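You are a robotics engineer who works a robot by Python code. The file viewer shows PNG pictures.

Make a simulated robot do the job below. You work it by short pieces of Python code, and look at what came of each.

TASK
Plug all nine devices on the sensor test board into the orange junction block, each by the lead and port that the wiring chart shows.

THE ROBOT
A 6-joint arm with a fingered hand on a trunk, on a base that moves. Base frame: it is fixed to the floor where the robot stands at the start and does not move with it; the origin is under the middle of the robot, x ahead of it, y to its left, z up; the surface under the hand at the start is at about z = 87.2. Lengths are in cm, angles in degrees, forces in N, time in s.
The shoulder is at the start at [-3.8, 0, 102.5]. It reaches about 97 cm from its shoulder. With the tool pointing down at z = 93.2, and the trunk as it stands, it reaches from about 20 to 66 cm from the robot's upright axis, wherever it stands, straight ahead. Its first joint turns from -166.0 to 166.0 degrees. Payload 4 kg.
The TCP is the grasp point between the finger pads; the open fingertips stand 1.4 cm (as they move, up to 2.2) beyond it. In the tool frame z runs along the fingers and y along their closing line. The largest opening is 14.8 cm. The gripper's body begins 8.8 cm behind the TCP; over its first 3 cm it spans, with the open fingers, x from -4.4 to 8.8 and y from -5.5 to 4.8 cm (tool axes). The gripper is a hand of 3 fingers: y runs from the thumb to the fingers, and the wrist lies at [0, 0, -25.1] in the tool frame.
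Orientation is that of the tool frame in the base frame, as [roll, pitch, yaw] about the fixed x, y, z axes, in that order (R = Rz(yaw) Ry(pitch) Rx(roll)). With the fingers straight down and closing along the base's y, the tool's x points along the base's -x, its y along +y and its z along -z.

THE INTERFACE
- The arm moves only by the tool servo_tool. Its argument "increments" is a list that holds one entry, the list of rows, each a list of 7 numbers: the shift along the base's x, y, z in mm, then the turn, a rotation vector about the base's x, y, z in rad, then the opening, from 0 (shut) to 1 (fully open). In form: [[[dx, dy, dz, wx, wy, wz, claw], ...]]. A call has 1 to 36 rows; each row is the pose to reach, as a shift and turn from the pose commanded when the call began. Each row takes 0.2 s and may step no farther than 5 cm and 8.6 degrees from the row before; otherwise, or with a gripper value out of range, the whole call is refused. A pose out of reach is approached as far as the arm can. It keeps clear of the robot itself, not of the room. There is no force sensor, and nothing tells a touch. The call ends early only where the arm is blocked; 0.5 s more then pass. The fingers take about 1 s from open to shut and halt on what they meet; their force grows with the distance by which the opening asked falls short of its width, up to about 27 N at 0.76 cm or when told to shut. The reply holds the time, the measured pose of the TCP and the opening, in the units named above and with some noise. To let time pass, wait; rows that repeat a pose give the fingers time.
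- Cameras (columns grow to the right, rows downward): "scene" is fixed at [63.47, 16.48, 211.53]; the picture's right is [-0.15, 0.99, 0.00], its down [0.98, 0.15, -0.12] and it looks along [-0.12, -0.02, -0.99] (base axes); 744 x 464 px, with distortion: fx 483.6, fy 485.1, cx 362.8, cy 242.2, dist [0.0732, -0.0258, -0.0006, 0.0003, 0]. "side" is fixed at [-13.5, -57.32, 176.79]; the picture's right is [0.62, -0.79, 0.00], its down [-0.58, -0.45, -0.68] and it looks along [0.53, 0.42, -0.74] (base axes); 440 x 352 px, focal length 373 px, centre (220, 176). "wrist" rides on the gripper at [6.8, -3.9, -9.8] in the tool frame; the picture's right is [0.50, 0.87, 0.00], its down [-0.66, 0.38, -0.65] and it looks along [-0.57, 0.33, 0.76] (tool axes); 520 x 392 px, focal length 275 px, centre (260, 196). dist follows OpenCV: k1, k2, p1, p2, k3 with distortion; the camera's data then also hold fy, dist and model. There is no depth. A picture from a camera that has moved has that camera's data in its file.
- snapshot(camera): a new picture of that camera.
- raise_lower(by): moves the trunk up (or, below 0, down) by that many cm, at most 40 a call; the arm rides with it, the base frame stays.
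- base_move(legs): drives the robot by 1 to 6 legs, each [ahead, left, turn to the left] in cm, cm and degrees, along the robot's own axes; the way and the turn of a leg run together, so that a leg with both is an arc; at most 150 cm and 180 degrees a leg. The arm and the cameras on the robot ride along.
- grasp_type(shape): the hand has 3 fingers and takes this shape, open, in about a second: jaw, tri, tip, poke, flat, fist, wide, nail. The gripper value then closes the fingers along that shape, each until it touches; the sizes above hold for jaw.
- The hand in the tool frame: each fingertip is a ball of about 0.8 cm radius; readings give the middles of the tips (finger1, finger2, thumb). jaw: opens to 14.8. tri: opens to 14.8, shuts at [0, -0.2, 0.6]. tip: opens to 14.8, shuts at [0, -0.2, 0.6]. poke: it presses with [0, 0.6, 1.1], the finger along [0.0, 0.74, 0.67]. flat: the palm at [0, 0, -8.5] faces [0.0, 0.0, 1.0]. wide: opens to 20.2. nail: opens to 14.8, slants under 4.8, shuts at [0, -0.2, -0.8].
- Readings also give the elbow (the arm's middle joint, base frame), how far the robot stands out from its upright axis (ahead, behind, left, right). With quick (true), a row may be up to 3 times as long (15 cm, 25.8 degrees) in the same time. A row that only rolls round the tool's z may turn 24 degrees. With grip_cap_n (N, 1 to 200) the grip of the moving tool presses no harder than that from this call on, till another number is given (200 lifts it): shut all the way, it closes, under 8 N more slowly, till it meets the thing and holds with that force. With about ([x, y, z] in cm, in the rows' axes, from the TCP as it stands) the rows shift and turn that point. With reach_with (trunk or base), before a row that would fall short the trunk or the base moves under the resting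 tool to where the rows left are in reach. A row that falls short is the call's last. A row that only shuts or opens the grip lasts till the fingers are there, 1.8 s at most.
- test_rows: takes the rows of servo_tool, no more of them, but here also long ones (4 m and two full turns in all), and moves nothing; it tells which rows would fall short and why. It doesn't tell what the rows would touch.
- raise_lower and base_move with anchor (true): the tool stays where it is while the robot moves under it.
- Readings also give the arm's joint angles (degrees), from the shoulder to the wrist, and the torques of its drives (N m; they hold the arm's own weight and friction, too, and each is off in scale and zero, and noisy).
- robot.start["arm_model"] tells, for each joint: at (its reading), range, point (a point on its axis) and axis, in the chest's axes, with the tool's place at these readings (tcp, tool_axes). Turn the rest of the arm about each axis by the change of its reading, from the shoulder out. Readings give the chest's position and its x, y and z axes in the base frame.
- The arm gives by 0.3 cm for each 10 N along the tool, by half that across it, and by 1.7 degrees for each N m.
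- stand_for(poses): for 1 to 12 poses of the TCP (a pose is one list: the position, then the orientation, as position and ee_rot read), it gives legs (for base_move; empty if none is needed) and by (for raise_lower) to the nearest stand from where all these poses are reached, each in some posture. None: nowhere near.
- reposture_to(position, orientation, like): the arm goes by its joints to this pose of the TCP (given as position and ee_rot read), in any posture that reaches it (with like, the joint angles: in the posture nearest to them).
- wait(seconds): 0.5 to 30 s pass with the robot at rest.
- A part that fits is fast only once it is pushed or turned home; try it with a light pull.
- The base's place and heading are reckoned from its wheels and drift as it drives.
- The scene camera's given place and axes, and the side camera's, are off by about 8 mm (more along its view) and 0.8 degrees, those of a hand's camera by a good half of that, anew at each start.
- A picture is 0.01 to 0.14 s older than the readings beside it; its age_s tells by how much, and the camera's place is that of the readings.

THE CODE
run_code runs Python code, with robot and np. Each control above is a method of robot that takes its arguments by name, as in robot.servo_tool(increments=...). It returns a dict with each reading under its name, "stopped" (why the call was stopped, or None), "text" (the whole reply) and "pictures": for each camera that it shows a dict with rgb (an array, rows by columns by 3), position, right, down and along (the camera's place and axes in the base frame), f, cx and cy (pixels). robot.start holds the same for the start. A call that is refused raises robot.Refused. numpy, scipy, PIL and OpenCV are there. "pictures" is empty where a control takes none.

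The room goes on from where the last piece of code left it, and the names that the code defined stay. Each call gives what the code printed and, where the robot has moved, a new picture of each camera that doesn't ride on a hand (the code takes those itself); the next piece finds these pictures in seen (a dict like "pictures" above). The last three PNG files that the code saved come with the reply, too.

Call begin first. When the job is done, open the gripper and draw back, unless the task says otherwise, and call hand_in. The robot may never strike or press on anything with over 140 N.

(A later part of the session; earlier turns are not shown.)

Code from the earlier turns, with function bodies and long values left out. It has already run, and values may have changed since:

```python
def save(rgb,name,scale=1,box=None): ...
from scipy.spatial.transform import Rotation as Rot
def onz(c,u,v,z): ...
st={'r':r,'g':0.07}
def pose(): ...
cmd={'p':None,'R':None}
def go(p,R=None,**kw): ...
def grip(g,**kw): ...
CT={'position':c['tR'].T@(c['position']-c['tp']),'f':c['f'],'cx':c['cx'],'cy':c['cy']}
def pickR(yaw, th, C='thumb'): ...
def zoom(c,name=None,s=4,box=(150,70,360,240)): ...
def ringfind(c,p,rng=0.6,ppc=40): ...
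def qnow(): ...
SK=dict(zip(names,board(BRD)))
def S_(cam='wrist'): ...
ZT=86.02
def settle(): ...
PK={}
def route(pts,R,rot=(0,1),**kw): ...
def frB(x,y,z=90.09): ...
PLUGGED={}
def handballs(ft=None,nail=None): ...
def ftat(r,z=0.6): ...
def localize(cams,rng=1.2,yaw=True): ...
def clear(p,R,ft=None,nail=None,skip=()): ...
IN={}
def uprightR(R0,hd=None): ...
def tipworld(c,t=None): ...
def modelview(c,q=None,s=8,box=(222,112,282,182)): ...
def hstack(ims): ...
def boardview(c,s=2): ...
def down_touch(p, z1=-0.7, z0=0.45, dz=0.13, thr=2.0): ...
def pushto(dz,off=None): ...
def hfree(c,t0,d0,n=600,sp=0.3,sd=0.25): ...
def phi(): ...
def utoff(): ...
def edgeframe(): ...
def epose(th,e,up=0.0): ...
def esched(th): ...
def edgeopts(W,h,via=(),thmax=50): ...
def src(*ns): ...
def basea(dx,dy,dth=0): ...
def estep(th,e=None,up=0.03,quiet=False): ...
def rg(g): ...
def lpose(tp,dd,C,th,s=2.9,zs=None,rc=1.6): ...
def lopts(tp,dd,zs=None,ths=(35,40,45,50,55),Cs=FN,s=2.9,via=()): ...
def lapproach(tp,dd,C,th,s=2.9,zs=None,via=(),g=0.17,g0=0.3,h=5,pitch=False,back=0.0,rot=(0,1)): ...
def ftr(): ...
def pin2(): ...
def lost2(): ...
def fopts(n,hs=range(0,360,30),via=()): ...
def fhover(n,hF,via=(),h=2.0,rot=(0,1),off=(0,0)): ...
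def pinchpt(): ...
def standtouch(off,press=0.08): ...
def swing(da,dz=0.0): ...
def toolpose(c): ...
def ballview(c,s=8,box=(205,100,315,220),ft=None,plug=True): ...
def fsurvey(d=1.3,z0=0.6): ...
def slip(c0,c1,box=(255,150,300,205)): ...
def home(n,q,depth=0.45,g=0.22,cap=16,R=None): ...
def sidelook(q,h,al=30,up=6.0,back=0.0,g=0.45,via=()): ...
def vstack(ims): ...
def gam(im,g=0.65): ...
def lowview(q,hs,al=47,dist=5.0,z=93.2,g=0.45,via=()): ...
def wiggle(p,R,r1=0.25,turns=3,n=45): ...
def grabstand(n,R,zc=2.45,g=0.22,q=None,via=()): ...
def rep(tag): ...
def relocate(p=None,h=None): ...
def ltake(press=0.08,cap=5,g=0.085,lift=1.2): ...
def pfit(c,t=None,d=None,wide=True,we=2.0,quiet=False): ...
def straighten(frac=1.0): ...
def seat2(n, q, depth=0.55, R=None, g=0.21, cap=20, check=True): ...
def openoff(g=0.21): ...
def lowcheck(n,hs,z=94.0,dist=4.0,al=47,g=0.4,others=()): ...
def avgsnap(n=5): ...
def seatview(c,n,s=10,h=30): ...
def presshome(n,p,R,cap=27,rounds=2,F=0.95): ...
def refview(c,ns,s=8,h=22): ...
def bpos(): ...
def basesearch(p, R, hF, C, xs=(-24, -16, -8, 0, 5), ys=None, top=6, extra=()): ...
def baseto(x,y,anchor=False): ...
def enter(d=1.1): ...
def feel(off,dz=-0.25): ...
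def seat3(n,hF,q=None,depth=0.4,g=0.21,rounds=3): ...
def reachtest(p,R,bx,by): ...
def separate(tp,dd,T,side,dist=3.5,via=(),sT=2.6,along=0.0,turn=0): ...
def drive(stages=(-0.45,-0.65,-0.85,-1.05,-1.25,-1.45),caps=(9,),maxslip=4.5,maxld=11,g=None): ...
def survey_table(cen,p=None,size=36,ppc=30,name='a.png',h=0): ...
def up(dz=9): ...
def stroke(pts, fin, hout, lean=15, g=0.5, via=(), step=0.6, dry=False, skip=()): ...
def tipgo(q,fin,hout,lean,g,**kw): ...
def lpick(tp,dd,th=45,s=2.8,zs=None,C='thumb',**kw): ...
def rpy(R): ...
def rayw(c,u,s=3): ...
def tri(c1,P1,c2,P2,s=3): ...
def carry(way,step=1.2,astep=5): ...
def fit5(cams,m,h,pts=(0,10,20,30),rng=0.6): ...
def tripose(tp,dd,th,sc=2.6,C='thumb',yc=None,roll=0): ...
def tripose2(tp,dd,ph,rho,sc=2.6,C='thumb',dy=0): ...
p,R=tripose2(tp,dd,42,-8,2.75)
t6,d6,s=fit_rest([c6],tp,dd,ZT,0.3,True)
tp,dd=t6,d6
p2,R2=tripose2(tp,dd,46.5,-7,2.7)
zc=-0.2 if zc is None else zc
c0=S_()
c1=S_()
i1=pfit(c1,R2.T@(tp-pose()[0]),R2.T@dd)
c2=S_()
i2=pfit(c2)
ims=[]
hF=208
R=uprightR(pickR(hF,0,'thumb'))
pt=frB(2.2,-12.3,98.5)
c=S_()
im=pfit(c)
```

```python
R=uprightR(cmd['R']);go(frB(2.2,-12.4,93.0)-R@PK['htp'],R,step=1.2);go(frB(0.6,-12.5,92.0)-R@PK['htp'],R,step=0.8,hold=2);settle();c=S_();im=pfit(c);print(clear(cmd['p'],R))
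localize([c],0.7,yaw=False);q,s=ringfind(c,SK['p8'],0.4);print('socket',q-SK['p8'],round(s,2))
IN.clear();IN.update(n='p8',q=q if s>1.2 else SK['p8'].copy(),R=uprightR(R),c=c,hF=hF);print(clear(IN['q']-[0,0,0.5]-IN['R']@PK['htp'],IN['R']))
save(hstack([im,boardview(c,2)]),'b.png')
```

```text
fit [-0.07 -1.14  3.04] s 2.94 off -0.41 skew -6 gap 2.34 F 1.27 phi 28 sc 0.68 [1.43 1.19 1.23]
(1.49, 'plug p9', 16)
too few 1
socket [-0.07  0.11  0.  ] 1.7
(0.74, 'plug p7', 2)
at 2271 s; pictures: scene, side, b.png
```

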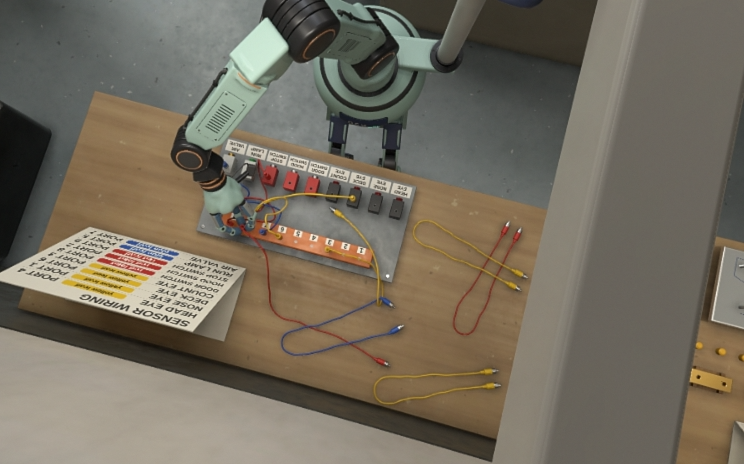

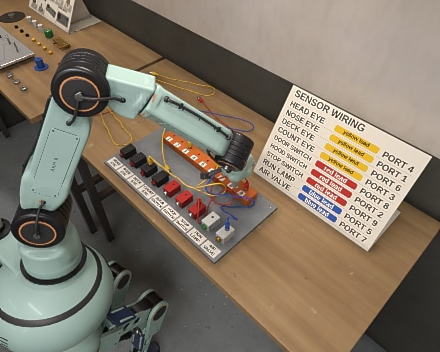

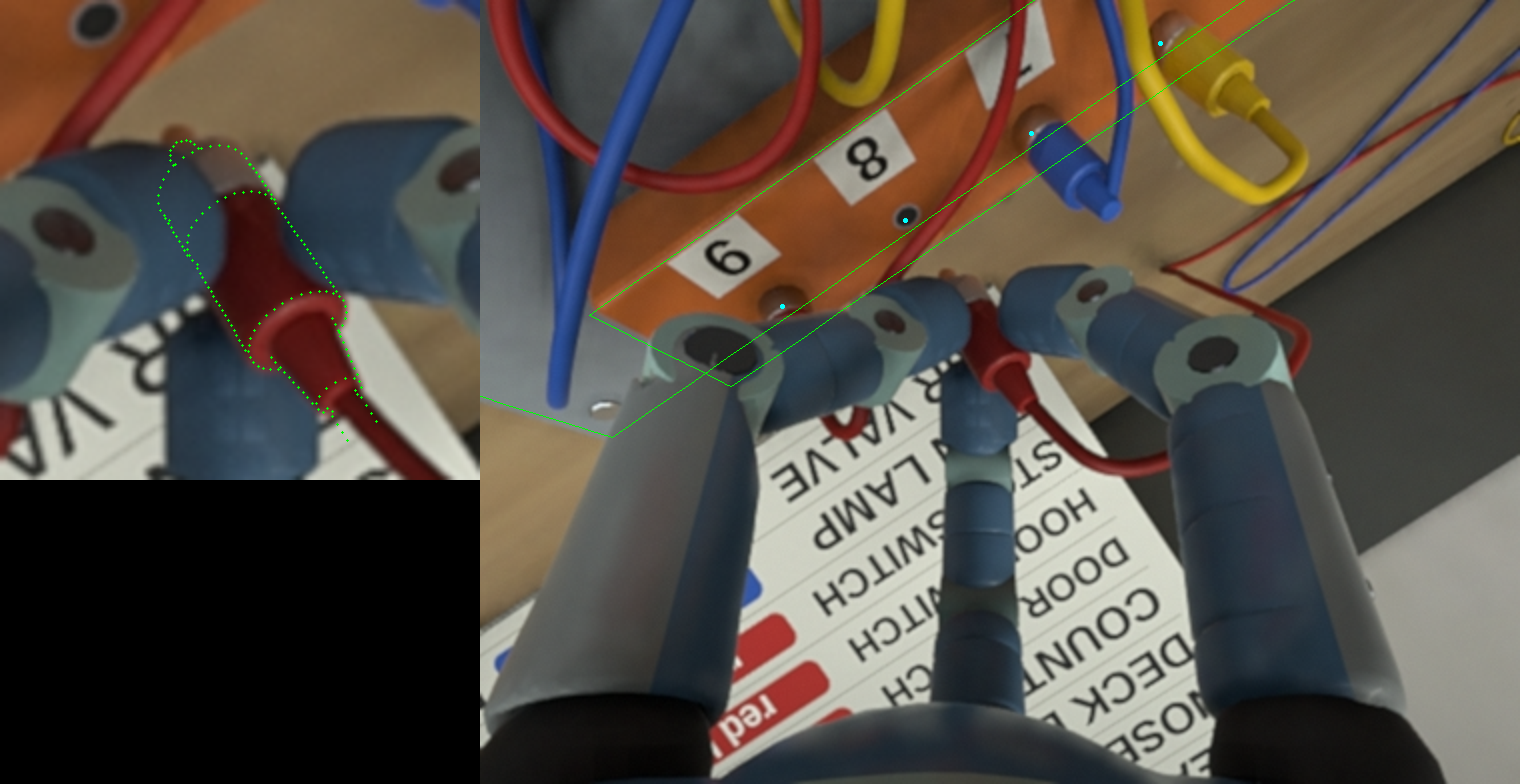

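```python
c=avgsnap(3);i0=hfree(c,[0.06,-1.34,2.96],np.array([0,-0.55,0.83]));print(pin2())
R=uprightR(cmd['R']);IN['R']=R;q=IN['q'];cam=R@(CT['position']-PK['htp']);u=-cam[:2]/np.linalg.norm(cam[:2])
go(q+[-0.6,-0.3,1.5]-R@PK['htp'],R,step=0.5,astep=3);go(q+[*(u*0.9),0.6]-R@PK['htp'],R,step=0.4,hold=2);settle();c=avgsnap(3);i1=hfree(c,PK['htp'],PK['hd']);print(pin2(),tipworld(c)-q)
save(vstack([hstack([i0,i1]),modelview(c,q,s=6,box=(200,95,290,175))]),'b.png')
```

```text
free fit [ 0.09 -1.34  2.95] [-0.02 -0.52  0.86] phi 31.1 score 0.67
s 2.99 off -0.45 skew -3 gap 2.34 F 1.20 phi 31
free fit [ 0.1  -1.29  2.88] [-0.04 -0.49  0.87] phi 29.3 score 0.69
s 2.88 off -0.54 skew -4 gap 2.34 F 1.15 phi 29 [ 0.77 -0.19  0.91]
at 2274 s; pictures: scene, side, b.png
```

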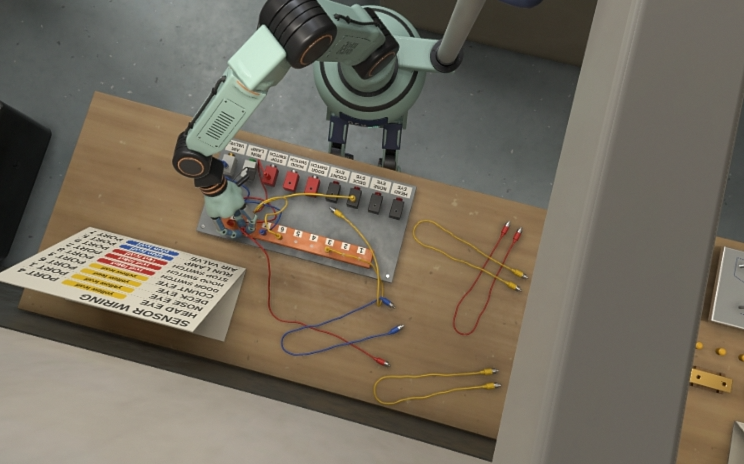

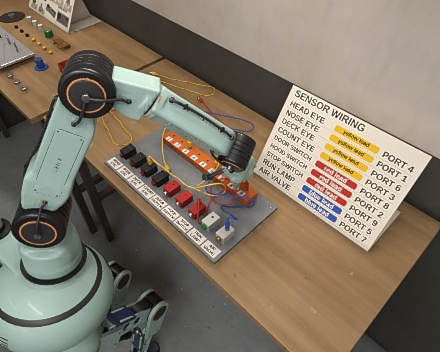

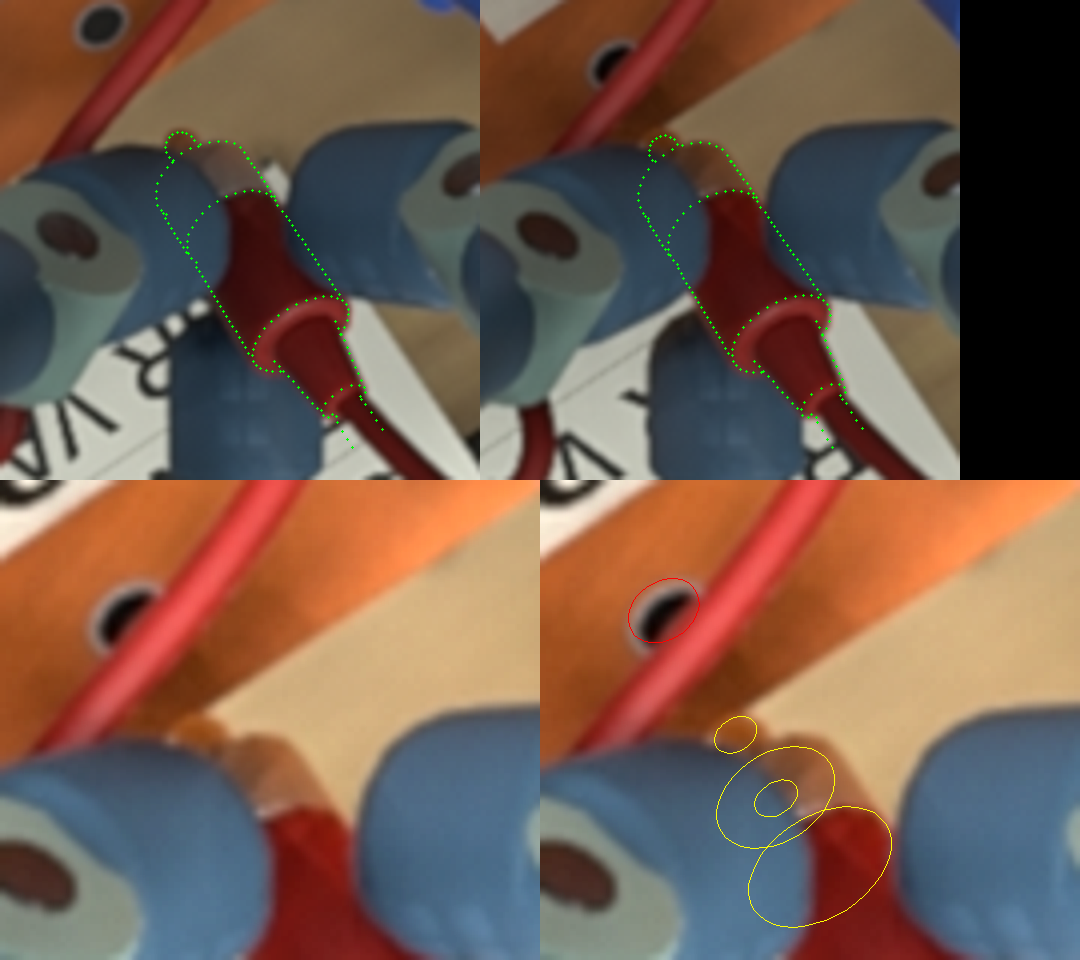

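```python
im=enter(d=0.8);save(im,'b.png')
```

```text
[[0.05, -1.28, 3.02], [0.04, -1.27, 3.02], [0.05, -1.28, 3.02]] s 3.01 off -0.40 skew -4 gap 2.34 F 1.25 phi 30
touch 0.47:-0.0 0.34:-0.2 0.21:0.0 0.08:0.1 -0.05:0.9 -0.18:0.3 -0.31:2.2 pose z -0.08
fit [-0.09 -1.08  3.07] s 3.05 off -0.31 skew -5 gap 2.31 F 1.27 phi 29 sc 0.65 [1.39 1.27 1.12]
zc -0.18 tip-q [0.85 0.35] expected [ 0.79 -0.14] ring 0.86 [ 0.03 -0.52] tip z by fit 0.12
dz -0.10 depth -0.28 load 4.9 by load -0.05 [-0.15 -0.1 ]
dz -0.25 depth -0.25 load 7.9 by load 0.01 [-0.18 -0.11]
fit [-0.1  -1.23  2.95] s 3.05 off -0.33 skew -6 gap 2.20 F 1.16 phi 31 sc 0.65 [1.32 1.22 1.01]
[0.4 0.4] tip [-0.2  -0.07  0.07]
at 2283 s; pictures: scene, side, b.png
```

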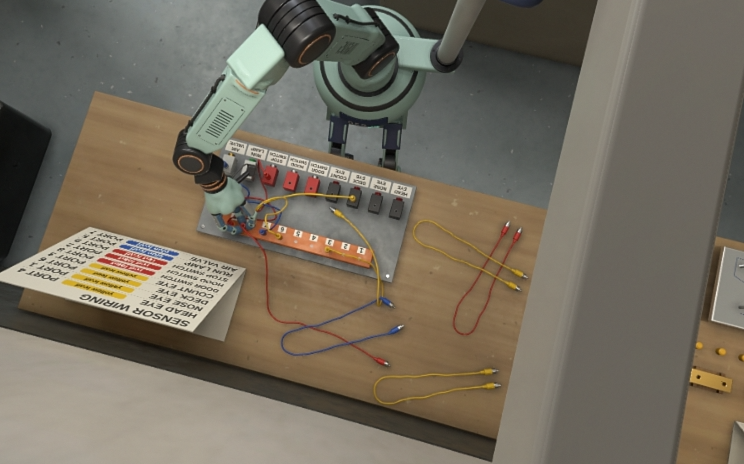

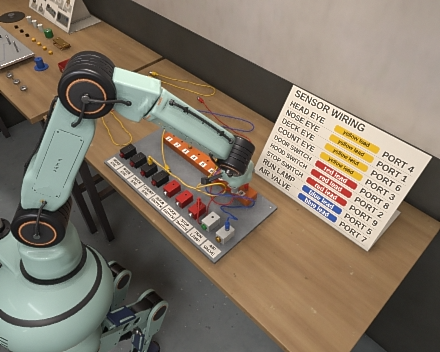

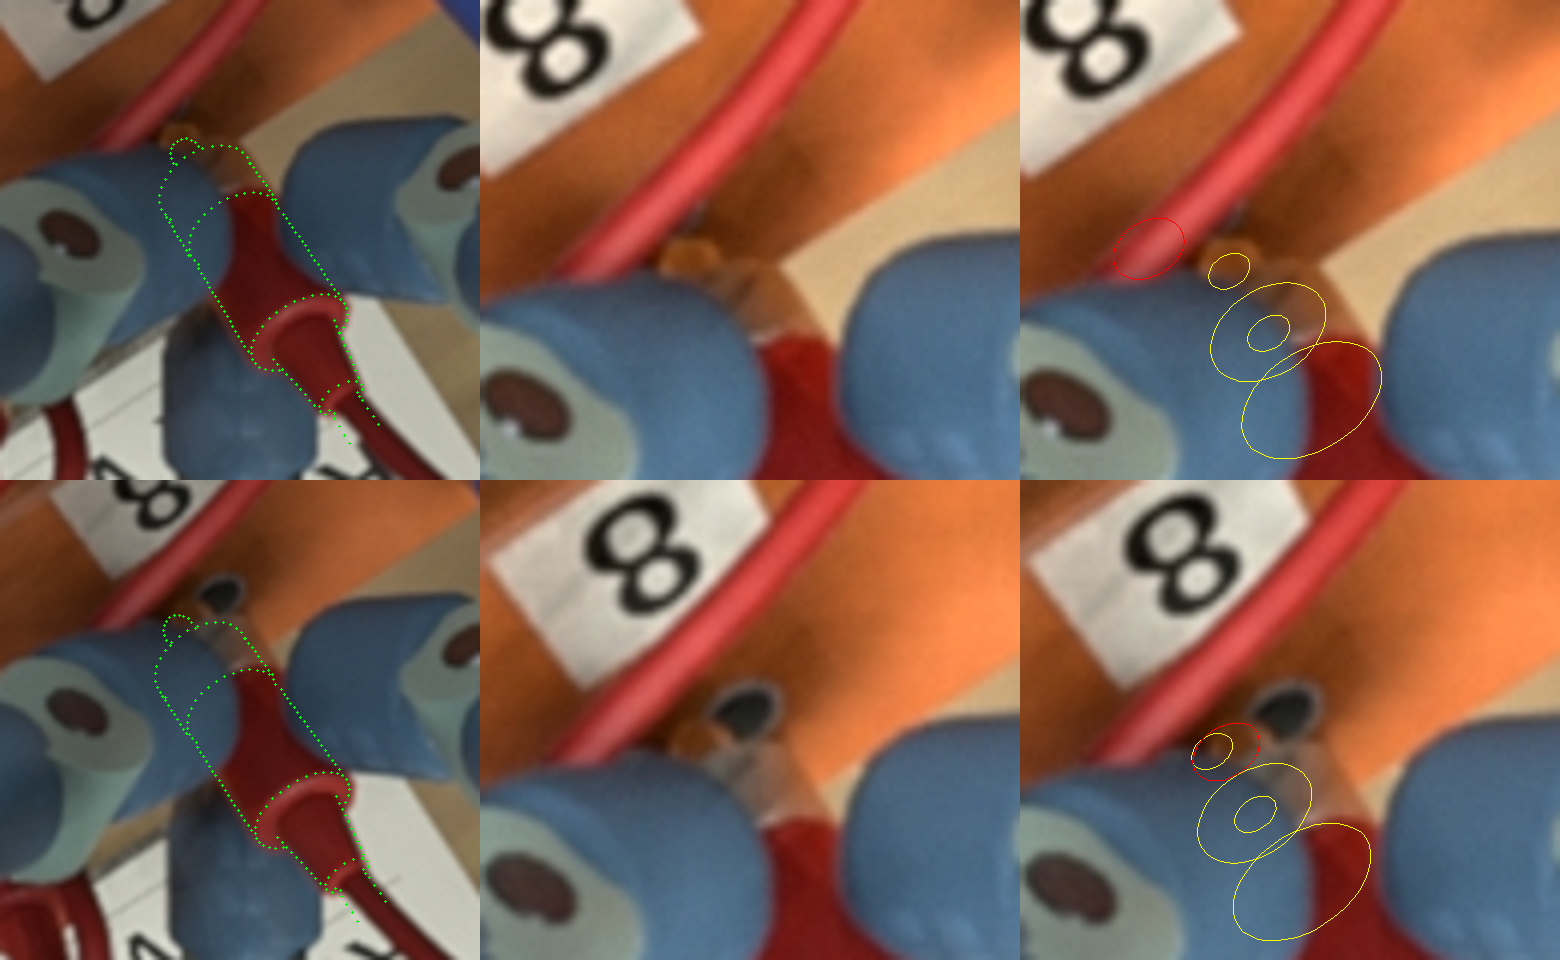

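```python
c=avgsnap(3);qq,s=ringfind(c,IN['q'],0.5);t=onz(c,235.7,138.3,90.09+0.2);qh=onz(c,244.0,133.3,90.09);print(qq,s,qh,t,IN['qs'],pose()[0]-cmd['p'])
off=(qh-t)[:2]+(pose()[0]-cmd['p'])[:2]*0.7;print(off);IN['qs']=qh
go(cmd['p']+[0,0,0.7],step=0.3,hold=1);ld,c=feel(off);im=pfit(c)
save(hstack([im,modelview(c,IN['qs'],s=6,box=(200,95,290,175))]),'b.png')
```

```text
[ 49.13 -15.98  90.09] 1.0748473405838013 [ 49.13 -15.95  90.09] [ 48.8  -16.43  90.29] [ 49.03 -16.6   90.09] [-0.18 -0.11  0.5 ]
[0.21 0.4 ]
off [0.21 0.4 ] load 3.4 depth -0.07 [-0.22 -0.1 ] slip [-0.6  0.2]
fit [-0.14 -1.22  2.97] s 2.99 off -0.34 skew -7 gap 2.27 F 1.10 phi 30 sc 0.61 [1.31 1.21 1.05]
at 2287 s; pictures: scene, side, b.png
```

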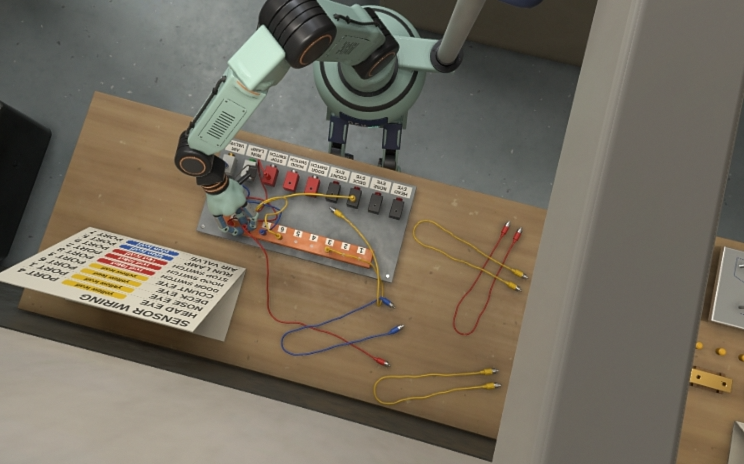

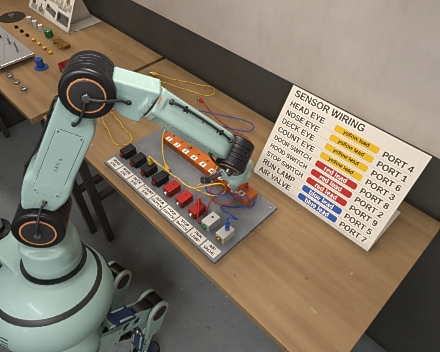

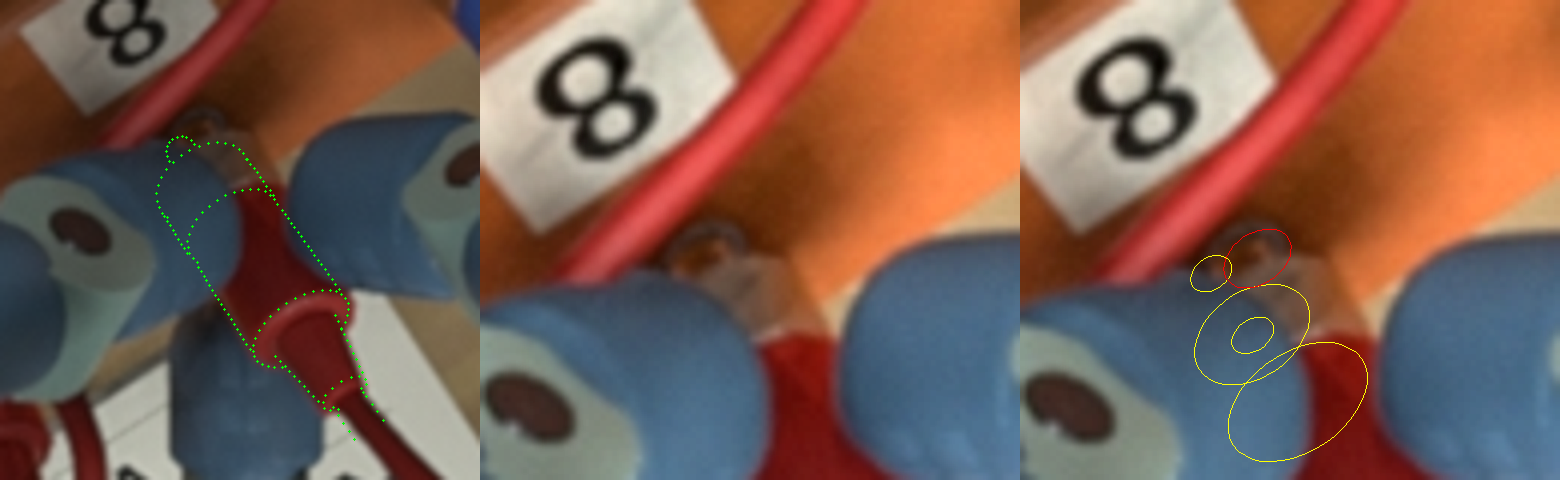

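```python
im=drive(stages=(-0.45,-0.65,-0.85,-1.05,-1.25),caps=(16,),maxld=15);save(im,'b.png')
```

```text
fit [-0.16 -1.04  3.05] s 2.97 off -0.28 skew -7 gap 2.27 F 1.19 phi 27 sc 0.62 [1.31 1.21 0.97]
dz -0.45 depth 0.09 load 4.8 by load 0.30 [-0.09 -0.24]
    slip [0.6 0.4] s 2.95 off -0.45 skew -7 gap 2.36 F 1.04 phi 31 [1.45 1.21 0.97] clr 1.13 tip [-0.43 -0.28 -0.2 ]
dz -0.65 depth 0.24 load 7.8 by load 0.42 [-0.23 -0.11]
    slip [0.6 0.6] s 2.90 off -0.44 skew -7 gap 2.36 F 1.07 phi 30 [1.45 1.21 0.97] clr 1.04 tip [-0.23 -0.32 -0.22]
dz -0.85 depth 0.39 load 10.5 by load 0.54 [-0.17 -0.09]
    slip [1.4 1.4] s 2.98 off -0.44 skew -2 gap 2.31 F 0.93 phi 32 [1.45 1.23 0.89] clr 0.92 tip [-0.34 -0.18 -0.4 ]
dz -1.05 depth 0.55 load 12.4 by load 0.68 [-0.17 -0.13]
    slip [1.6 1.4] s 2.96 off -0.41 skew -2 gap 2.31 F 1.10 phi 31 [1.45 1.23 0.87] clr 0.88 tip [-0.26 -0.28 -0.45]
dz -1.25 depth 0.60 load 10.7 by load 0.93 [-0.12 -0.24]
    slip [1.6 1.2] s 2.96 off -0.42 skew -2 gap 2.31 F 1.09 phi 31 [1.45 1.23 0.87] clr 0.91 tip [-0.29 -0.23 -0.59]
at 2291 s; pictures: scene, side, b.png
```

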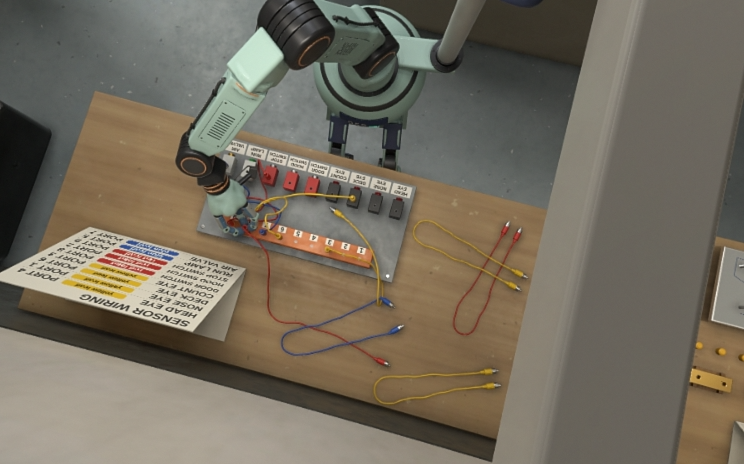

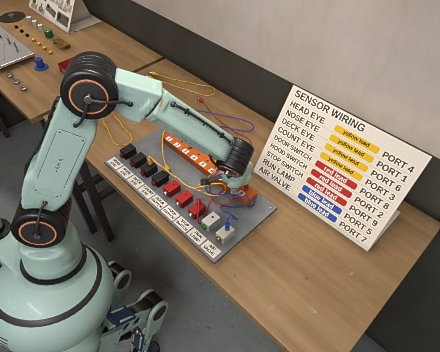

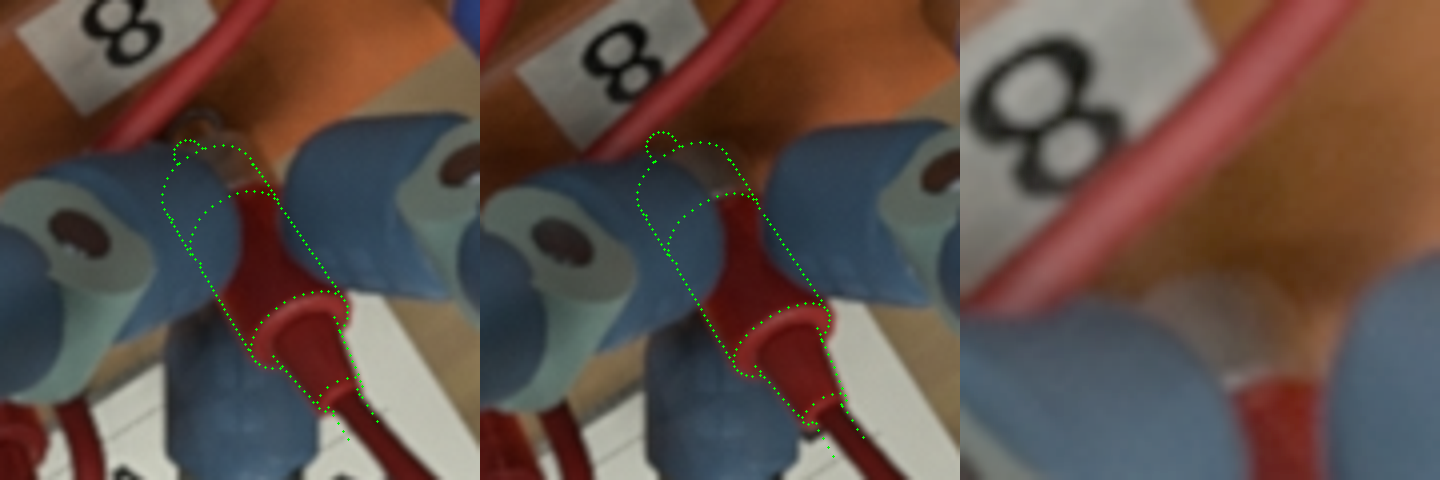

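```python
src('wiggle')
grip(0,grip_cap_n=21);cA=S_()
for dz in (-1.45,-1.62):
    d,ld=pushto(dz);c=S_();print(slip(cA,c),ftr())
    if ld>19: break
pp=cmd['p'].copy();wiggle(pp,cmd['R'],r1=0.18,turns=2,n=24);d,ld=pushto(dz);c1=S_();print(slip(cA,c1),ftr())
for z in (-1.0,-0.7,-1.3): pushto(z)
c2=S_();save(hstack([gam(zoom(k,s=5,box=(205,95,295,195))) for k in (cA,c1,c2)]),'b.png')
```

```text
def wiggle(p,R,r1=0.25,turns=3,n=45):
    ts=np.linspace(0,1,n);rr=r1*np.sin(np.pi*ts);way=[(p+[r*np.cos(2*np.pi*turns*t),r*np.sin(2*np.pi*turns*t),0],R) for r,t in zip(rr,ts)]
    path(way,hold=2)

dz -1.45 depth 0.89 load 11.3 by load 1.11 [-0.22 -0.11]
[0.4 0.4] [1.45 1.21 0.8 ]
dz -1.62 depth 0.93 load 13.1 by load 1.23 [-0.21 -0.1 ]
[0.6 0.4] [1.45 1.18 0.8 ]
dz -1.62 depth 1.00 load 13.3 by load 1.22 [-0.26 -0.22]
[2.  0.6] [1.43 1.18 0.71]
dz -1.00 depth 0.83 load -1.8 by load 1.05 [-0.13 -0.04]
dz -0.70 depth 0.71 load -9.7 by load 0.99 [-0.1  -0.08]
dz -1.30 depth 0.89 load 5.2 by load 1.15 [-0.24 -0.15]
at 2303 s; pictures: scene, side, b.png
```

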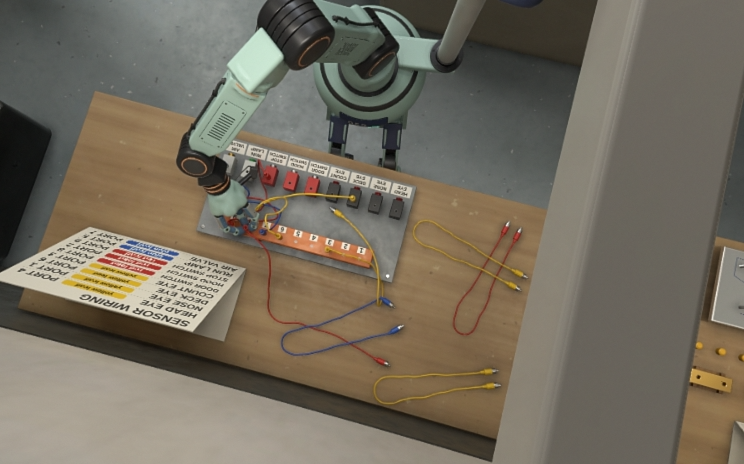

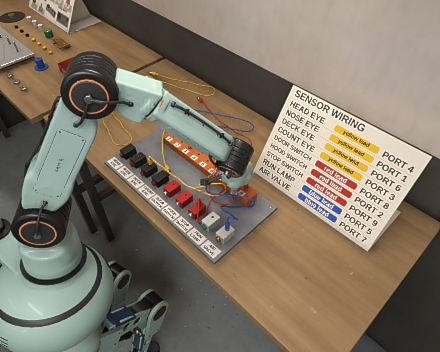

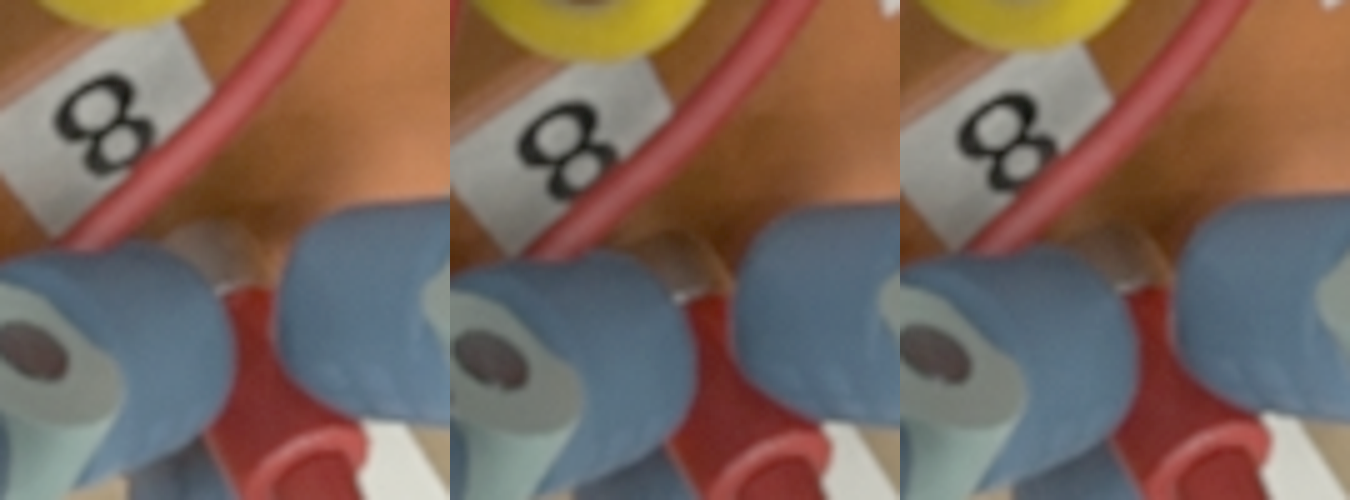

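```python
go(cmd['p']+[0,0,0.2],step=0.2,hold=1);i0=openoff();im=seat3('p8',195,depth=0.8,rounds=2);save(vstack([i0,im]),'b.png')
```

```text
p8 stand fit [-0.13 -0.12  0.61  0.4   0.03] 0.69
(-1.06, 'plug p7', 2) (-0.6, 'plug p7', 3)
radii [1.23 1.34 1.27] [1.17 1.28 1.19]
press dz -0.27 load 20 | wig dz -0.29 load 17 | press dz -0.31 load 23 | wig dz -0.30 load 24 | last dz -0.31 load 23 | free dz -0.21 load 3 | pull dz -0.17 load -1 | again dz -0.32 load 19 |
at 2336 s; pictures: scene, side, b.png
```

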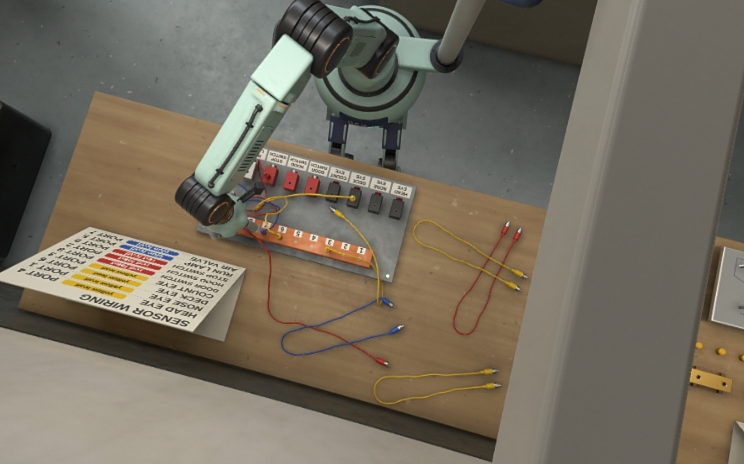

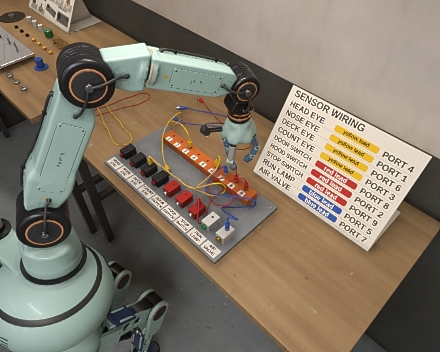

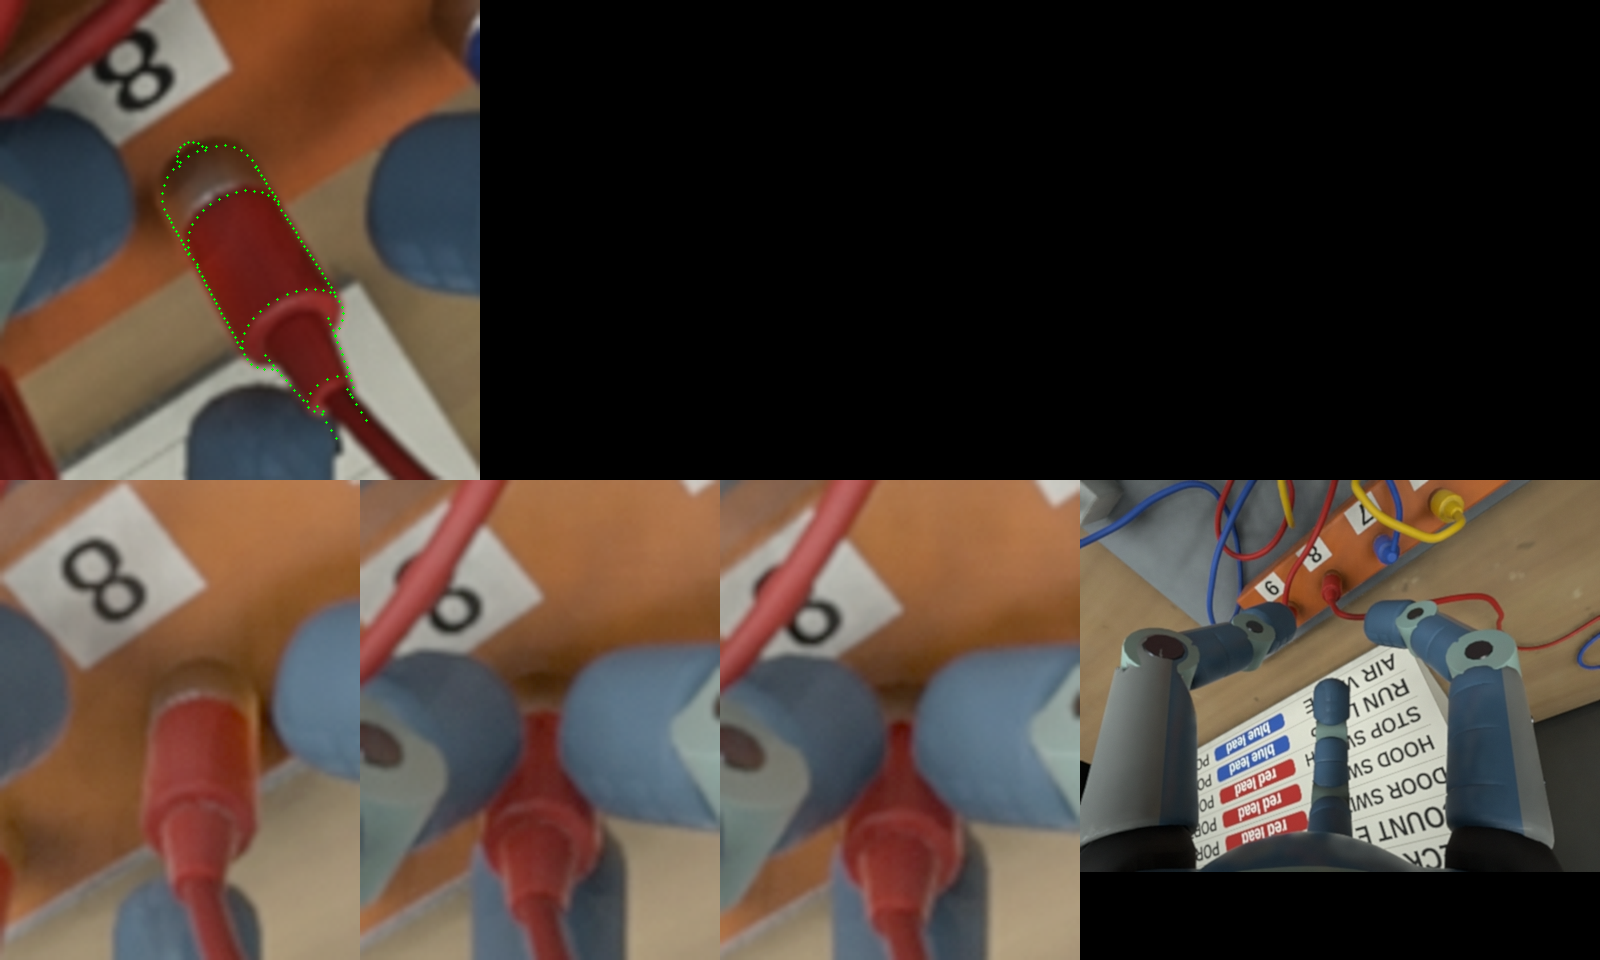

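```python
go(cmd['p']+[0,0,3]);im=lowcheck('p8',(40,50,30),z=95.5,dist=6.5,al=50,g=0.45);c=avgsnap()
save(vstack([hstack([seatview(c,n,s=8,h=28) for n in ('p8','p9')]),hstack([seatview(c,n,s=8,h=28) for n in ('p7','p6')])]),'b.png');save(gam(zoom(c,s=3,box=(0,0,520,392))),'a.png')
```

```text
40 (0.83, 'plug p6', 14) True
at 2342 s; pictures: scene, side, b.png, a.png
```

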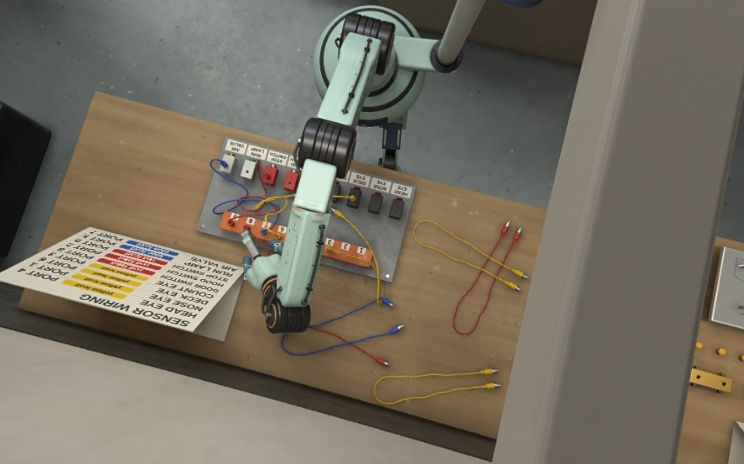

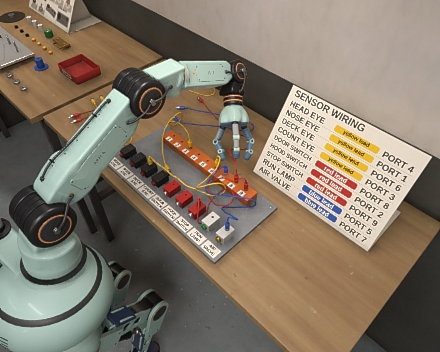

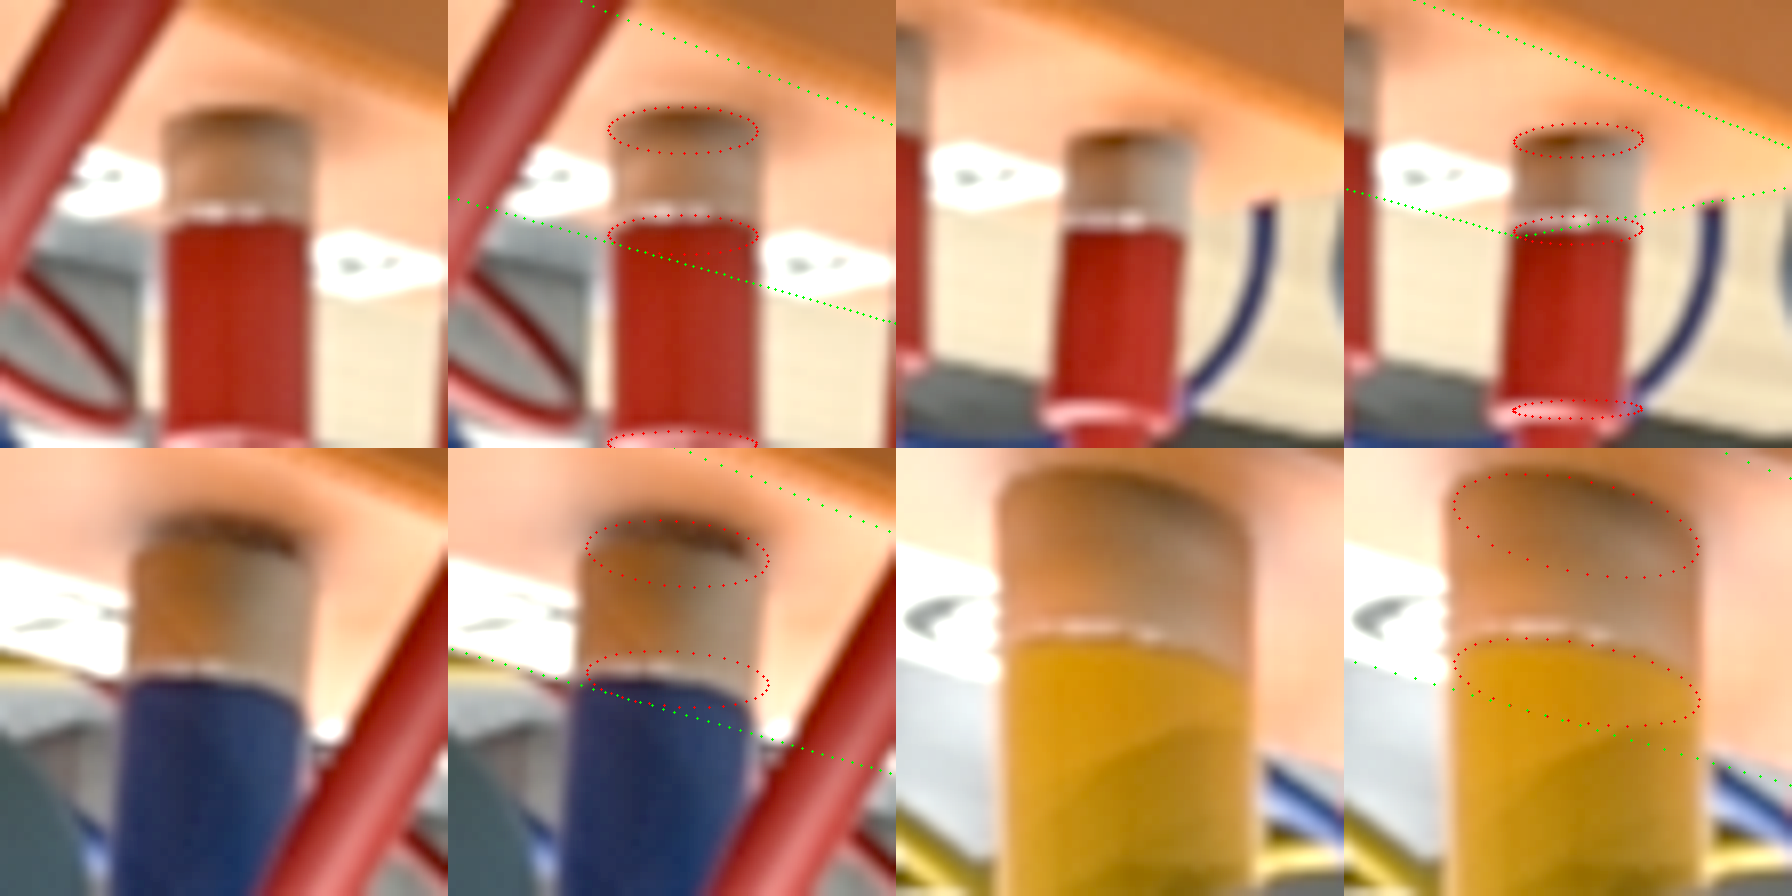

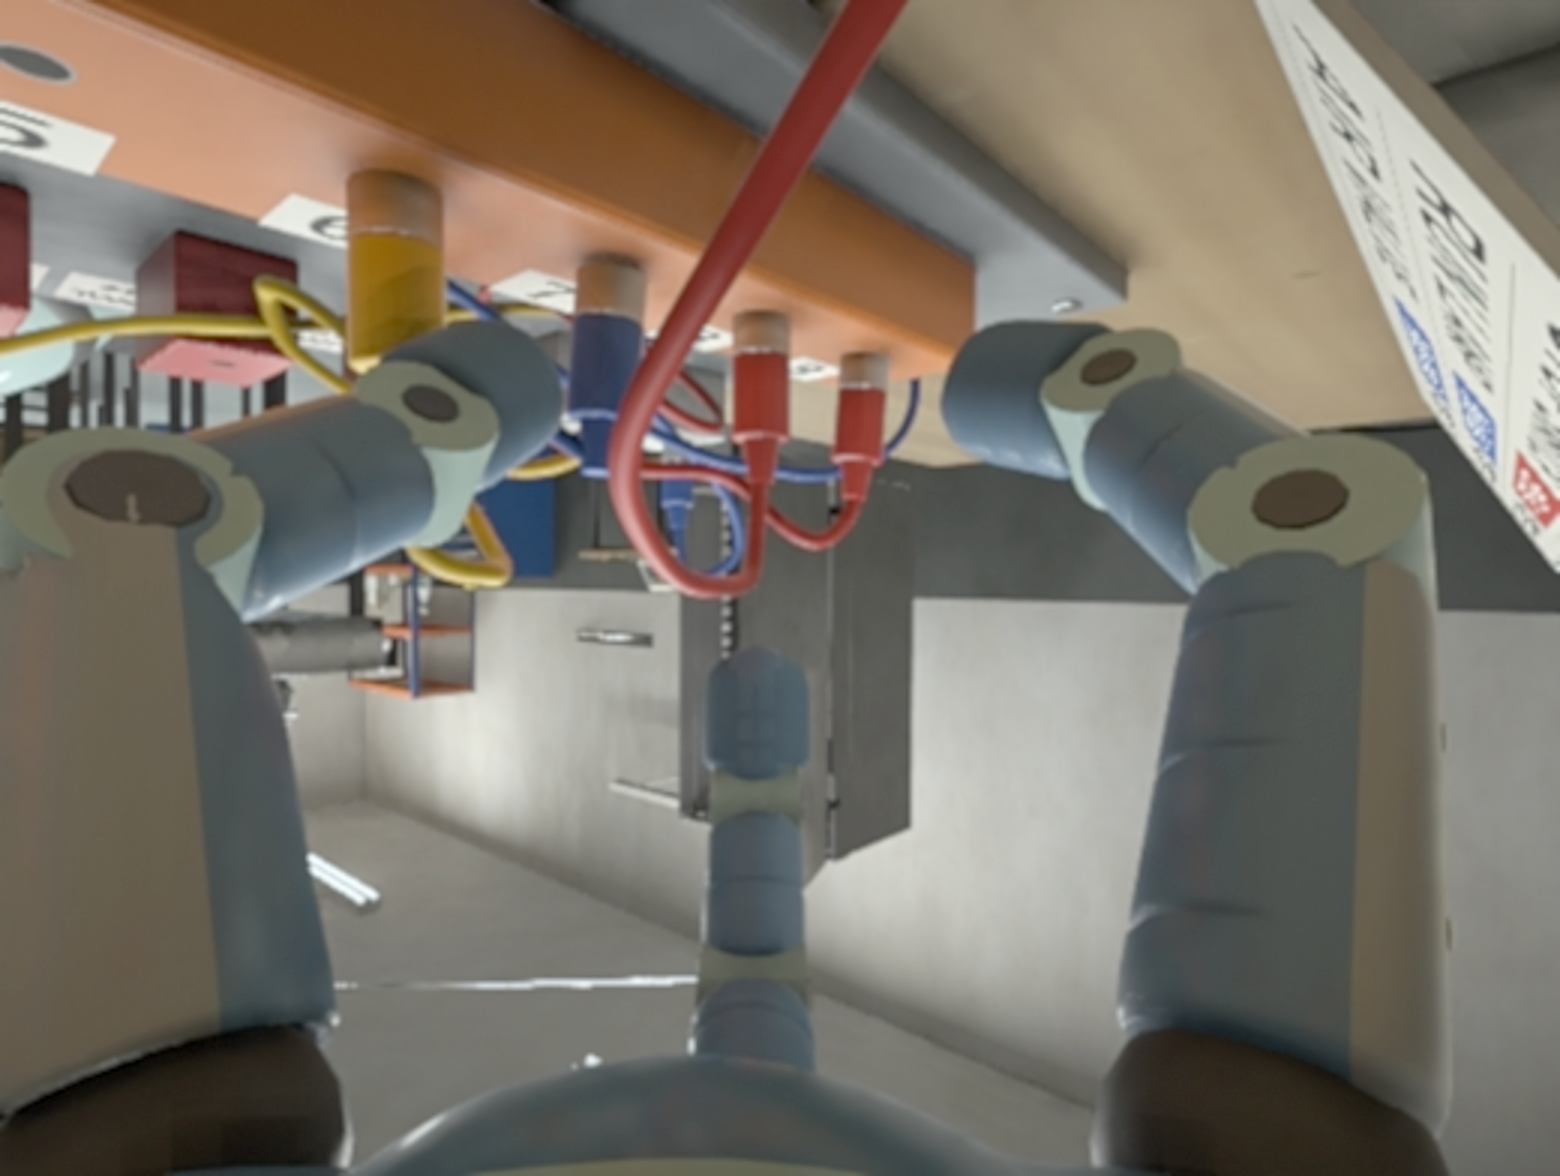

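```python
def pclear(p,R,ft,skip=()):
    c,r=handballs(ft,None);w=p+c@R.T;best=(9,None)
    for n in PLUGGED:
        if n in skip: continue
        h=np.linalg.norm(w[:,:2]-SK[n][:2],axis=1)
        for rad,top in ((0.65,92.85),(0.33,93.85)):
            d=np.hypot(np.maximum(h-rad,0),np.maximum(w[:,2]-top,0))-r
            if d.min()<best[0]: best=(round(float(d.min()),2),n,int(d.argmin()))
    return best
for n in ('p7','p9'):
  for h in (150,160,172,185,195,232,292,352):
    R=pickR(h,0);p=SK[n]+[0,0,2.45];print(n,h,[pclear(p,R,ftat(rg(g)),skip=(n,)) for g in (0.21,0.17)],pclear(p-[0,0,0.3],R,ftat(1.25),skip=(n,)))
print(rg(0.17),rg(0.15))
```

```text
p7 150 [(-0.57, 'p8', 9), (-0.41, 'p8', 9)] (-0.19, 'p8', 10)
p7 160 [(0.0, 'p8', 9), (0.05, 'p8', 9)] (0.21, 'p8', 9)
p7 172 [(0.62, 'p6', 2), (0.62, 'p6', 2)] (0.67, 'p6', 2)
p7 185 [(-0.06, 'p6', 2), (-0.01, 'p6', 2)] (0.16, 'p6', 2)
p7 195 [(-0.65, 'p6', 2), (-0.47, 'p6', 2)] (-0.23, 'p6', 3)
p7 232 [(0.62, 'p8', 16), (0.62, 'p8', 16)] (0.67, 'p8', 16)
p7 292 [(0.62, 'p6', 9), (0.62, 'p6', 9)] (0.67, 'p6', 9)
p7 352 [(0.62, 'p8', 2), (0.62, 'p8', 2)] (0.67, 'p8', 2)
p9 150 [(1.8, 'p8', 1), (1.77, 'p8', 1)] (1.71, 'p8', 2)
p9 160 [(1.27, 'p8', 1), (1.29, 'p8', 1)] (1.23, 'p8', 2)
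p9 172 [(0.62, 'p8', 2), (0.62, 'p8', 2)] (0.67, 'p8', 2)
p9 185 [(-0.06, 'p8', 2), (-0.01, 'p8', 2)] (0.16, 'p8', 2)
p9 195 [(-0.65, 'p8', 2), (-0.47, 'p8', 2)] (-0.23, 'p8', 3)
p9 232 [(0.65, 'p8', 2), (0.66, 'p8', 2)] (0.69, 'p8', 2)
p9 292 [(0.62, 'p8', 9), (0.62, 'p8', 9)] (0.67, 'p8', 9)
p9 352 [(0.65, 'p8', 9), (0.66, 'p8', 9)] (0.69, 'p8', 9)
2.0580000000000003 1.9100000000000001
at 2342 s; pictures: none, as the robot has not moved
```

```python
go(cmd['p']+[1,1,6]);R=pickR(232,0);p=grabstand('p7',R,zc=2.45,g=0.2,via=[[52,-11,104]]);c=S_();print(pose()[0]-cmd['p'],qnow());save(gam(zoom(c,s=3,box=(100,30,420,300))),'b.png')
```

```text
board shift [-0.23  0.25] yaw 0.00 n 2 res med 0.01 max 0.01
(0.31, 'plug p8', 16)
[-0.24 -0.04  0.1 ] [ 25.8  16.5  98.4   5.7  55.4 -80.8]
at 2351 s; pictures: scene, side, b.png
```

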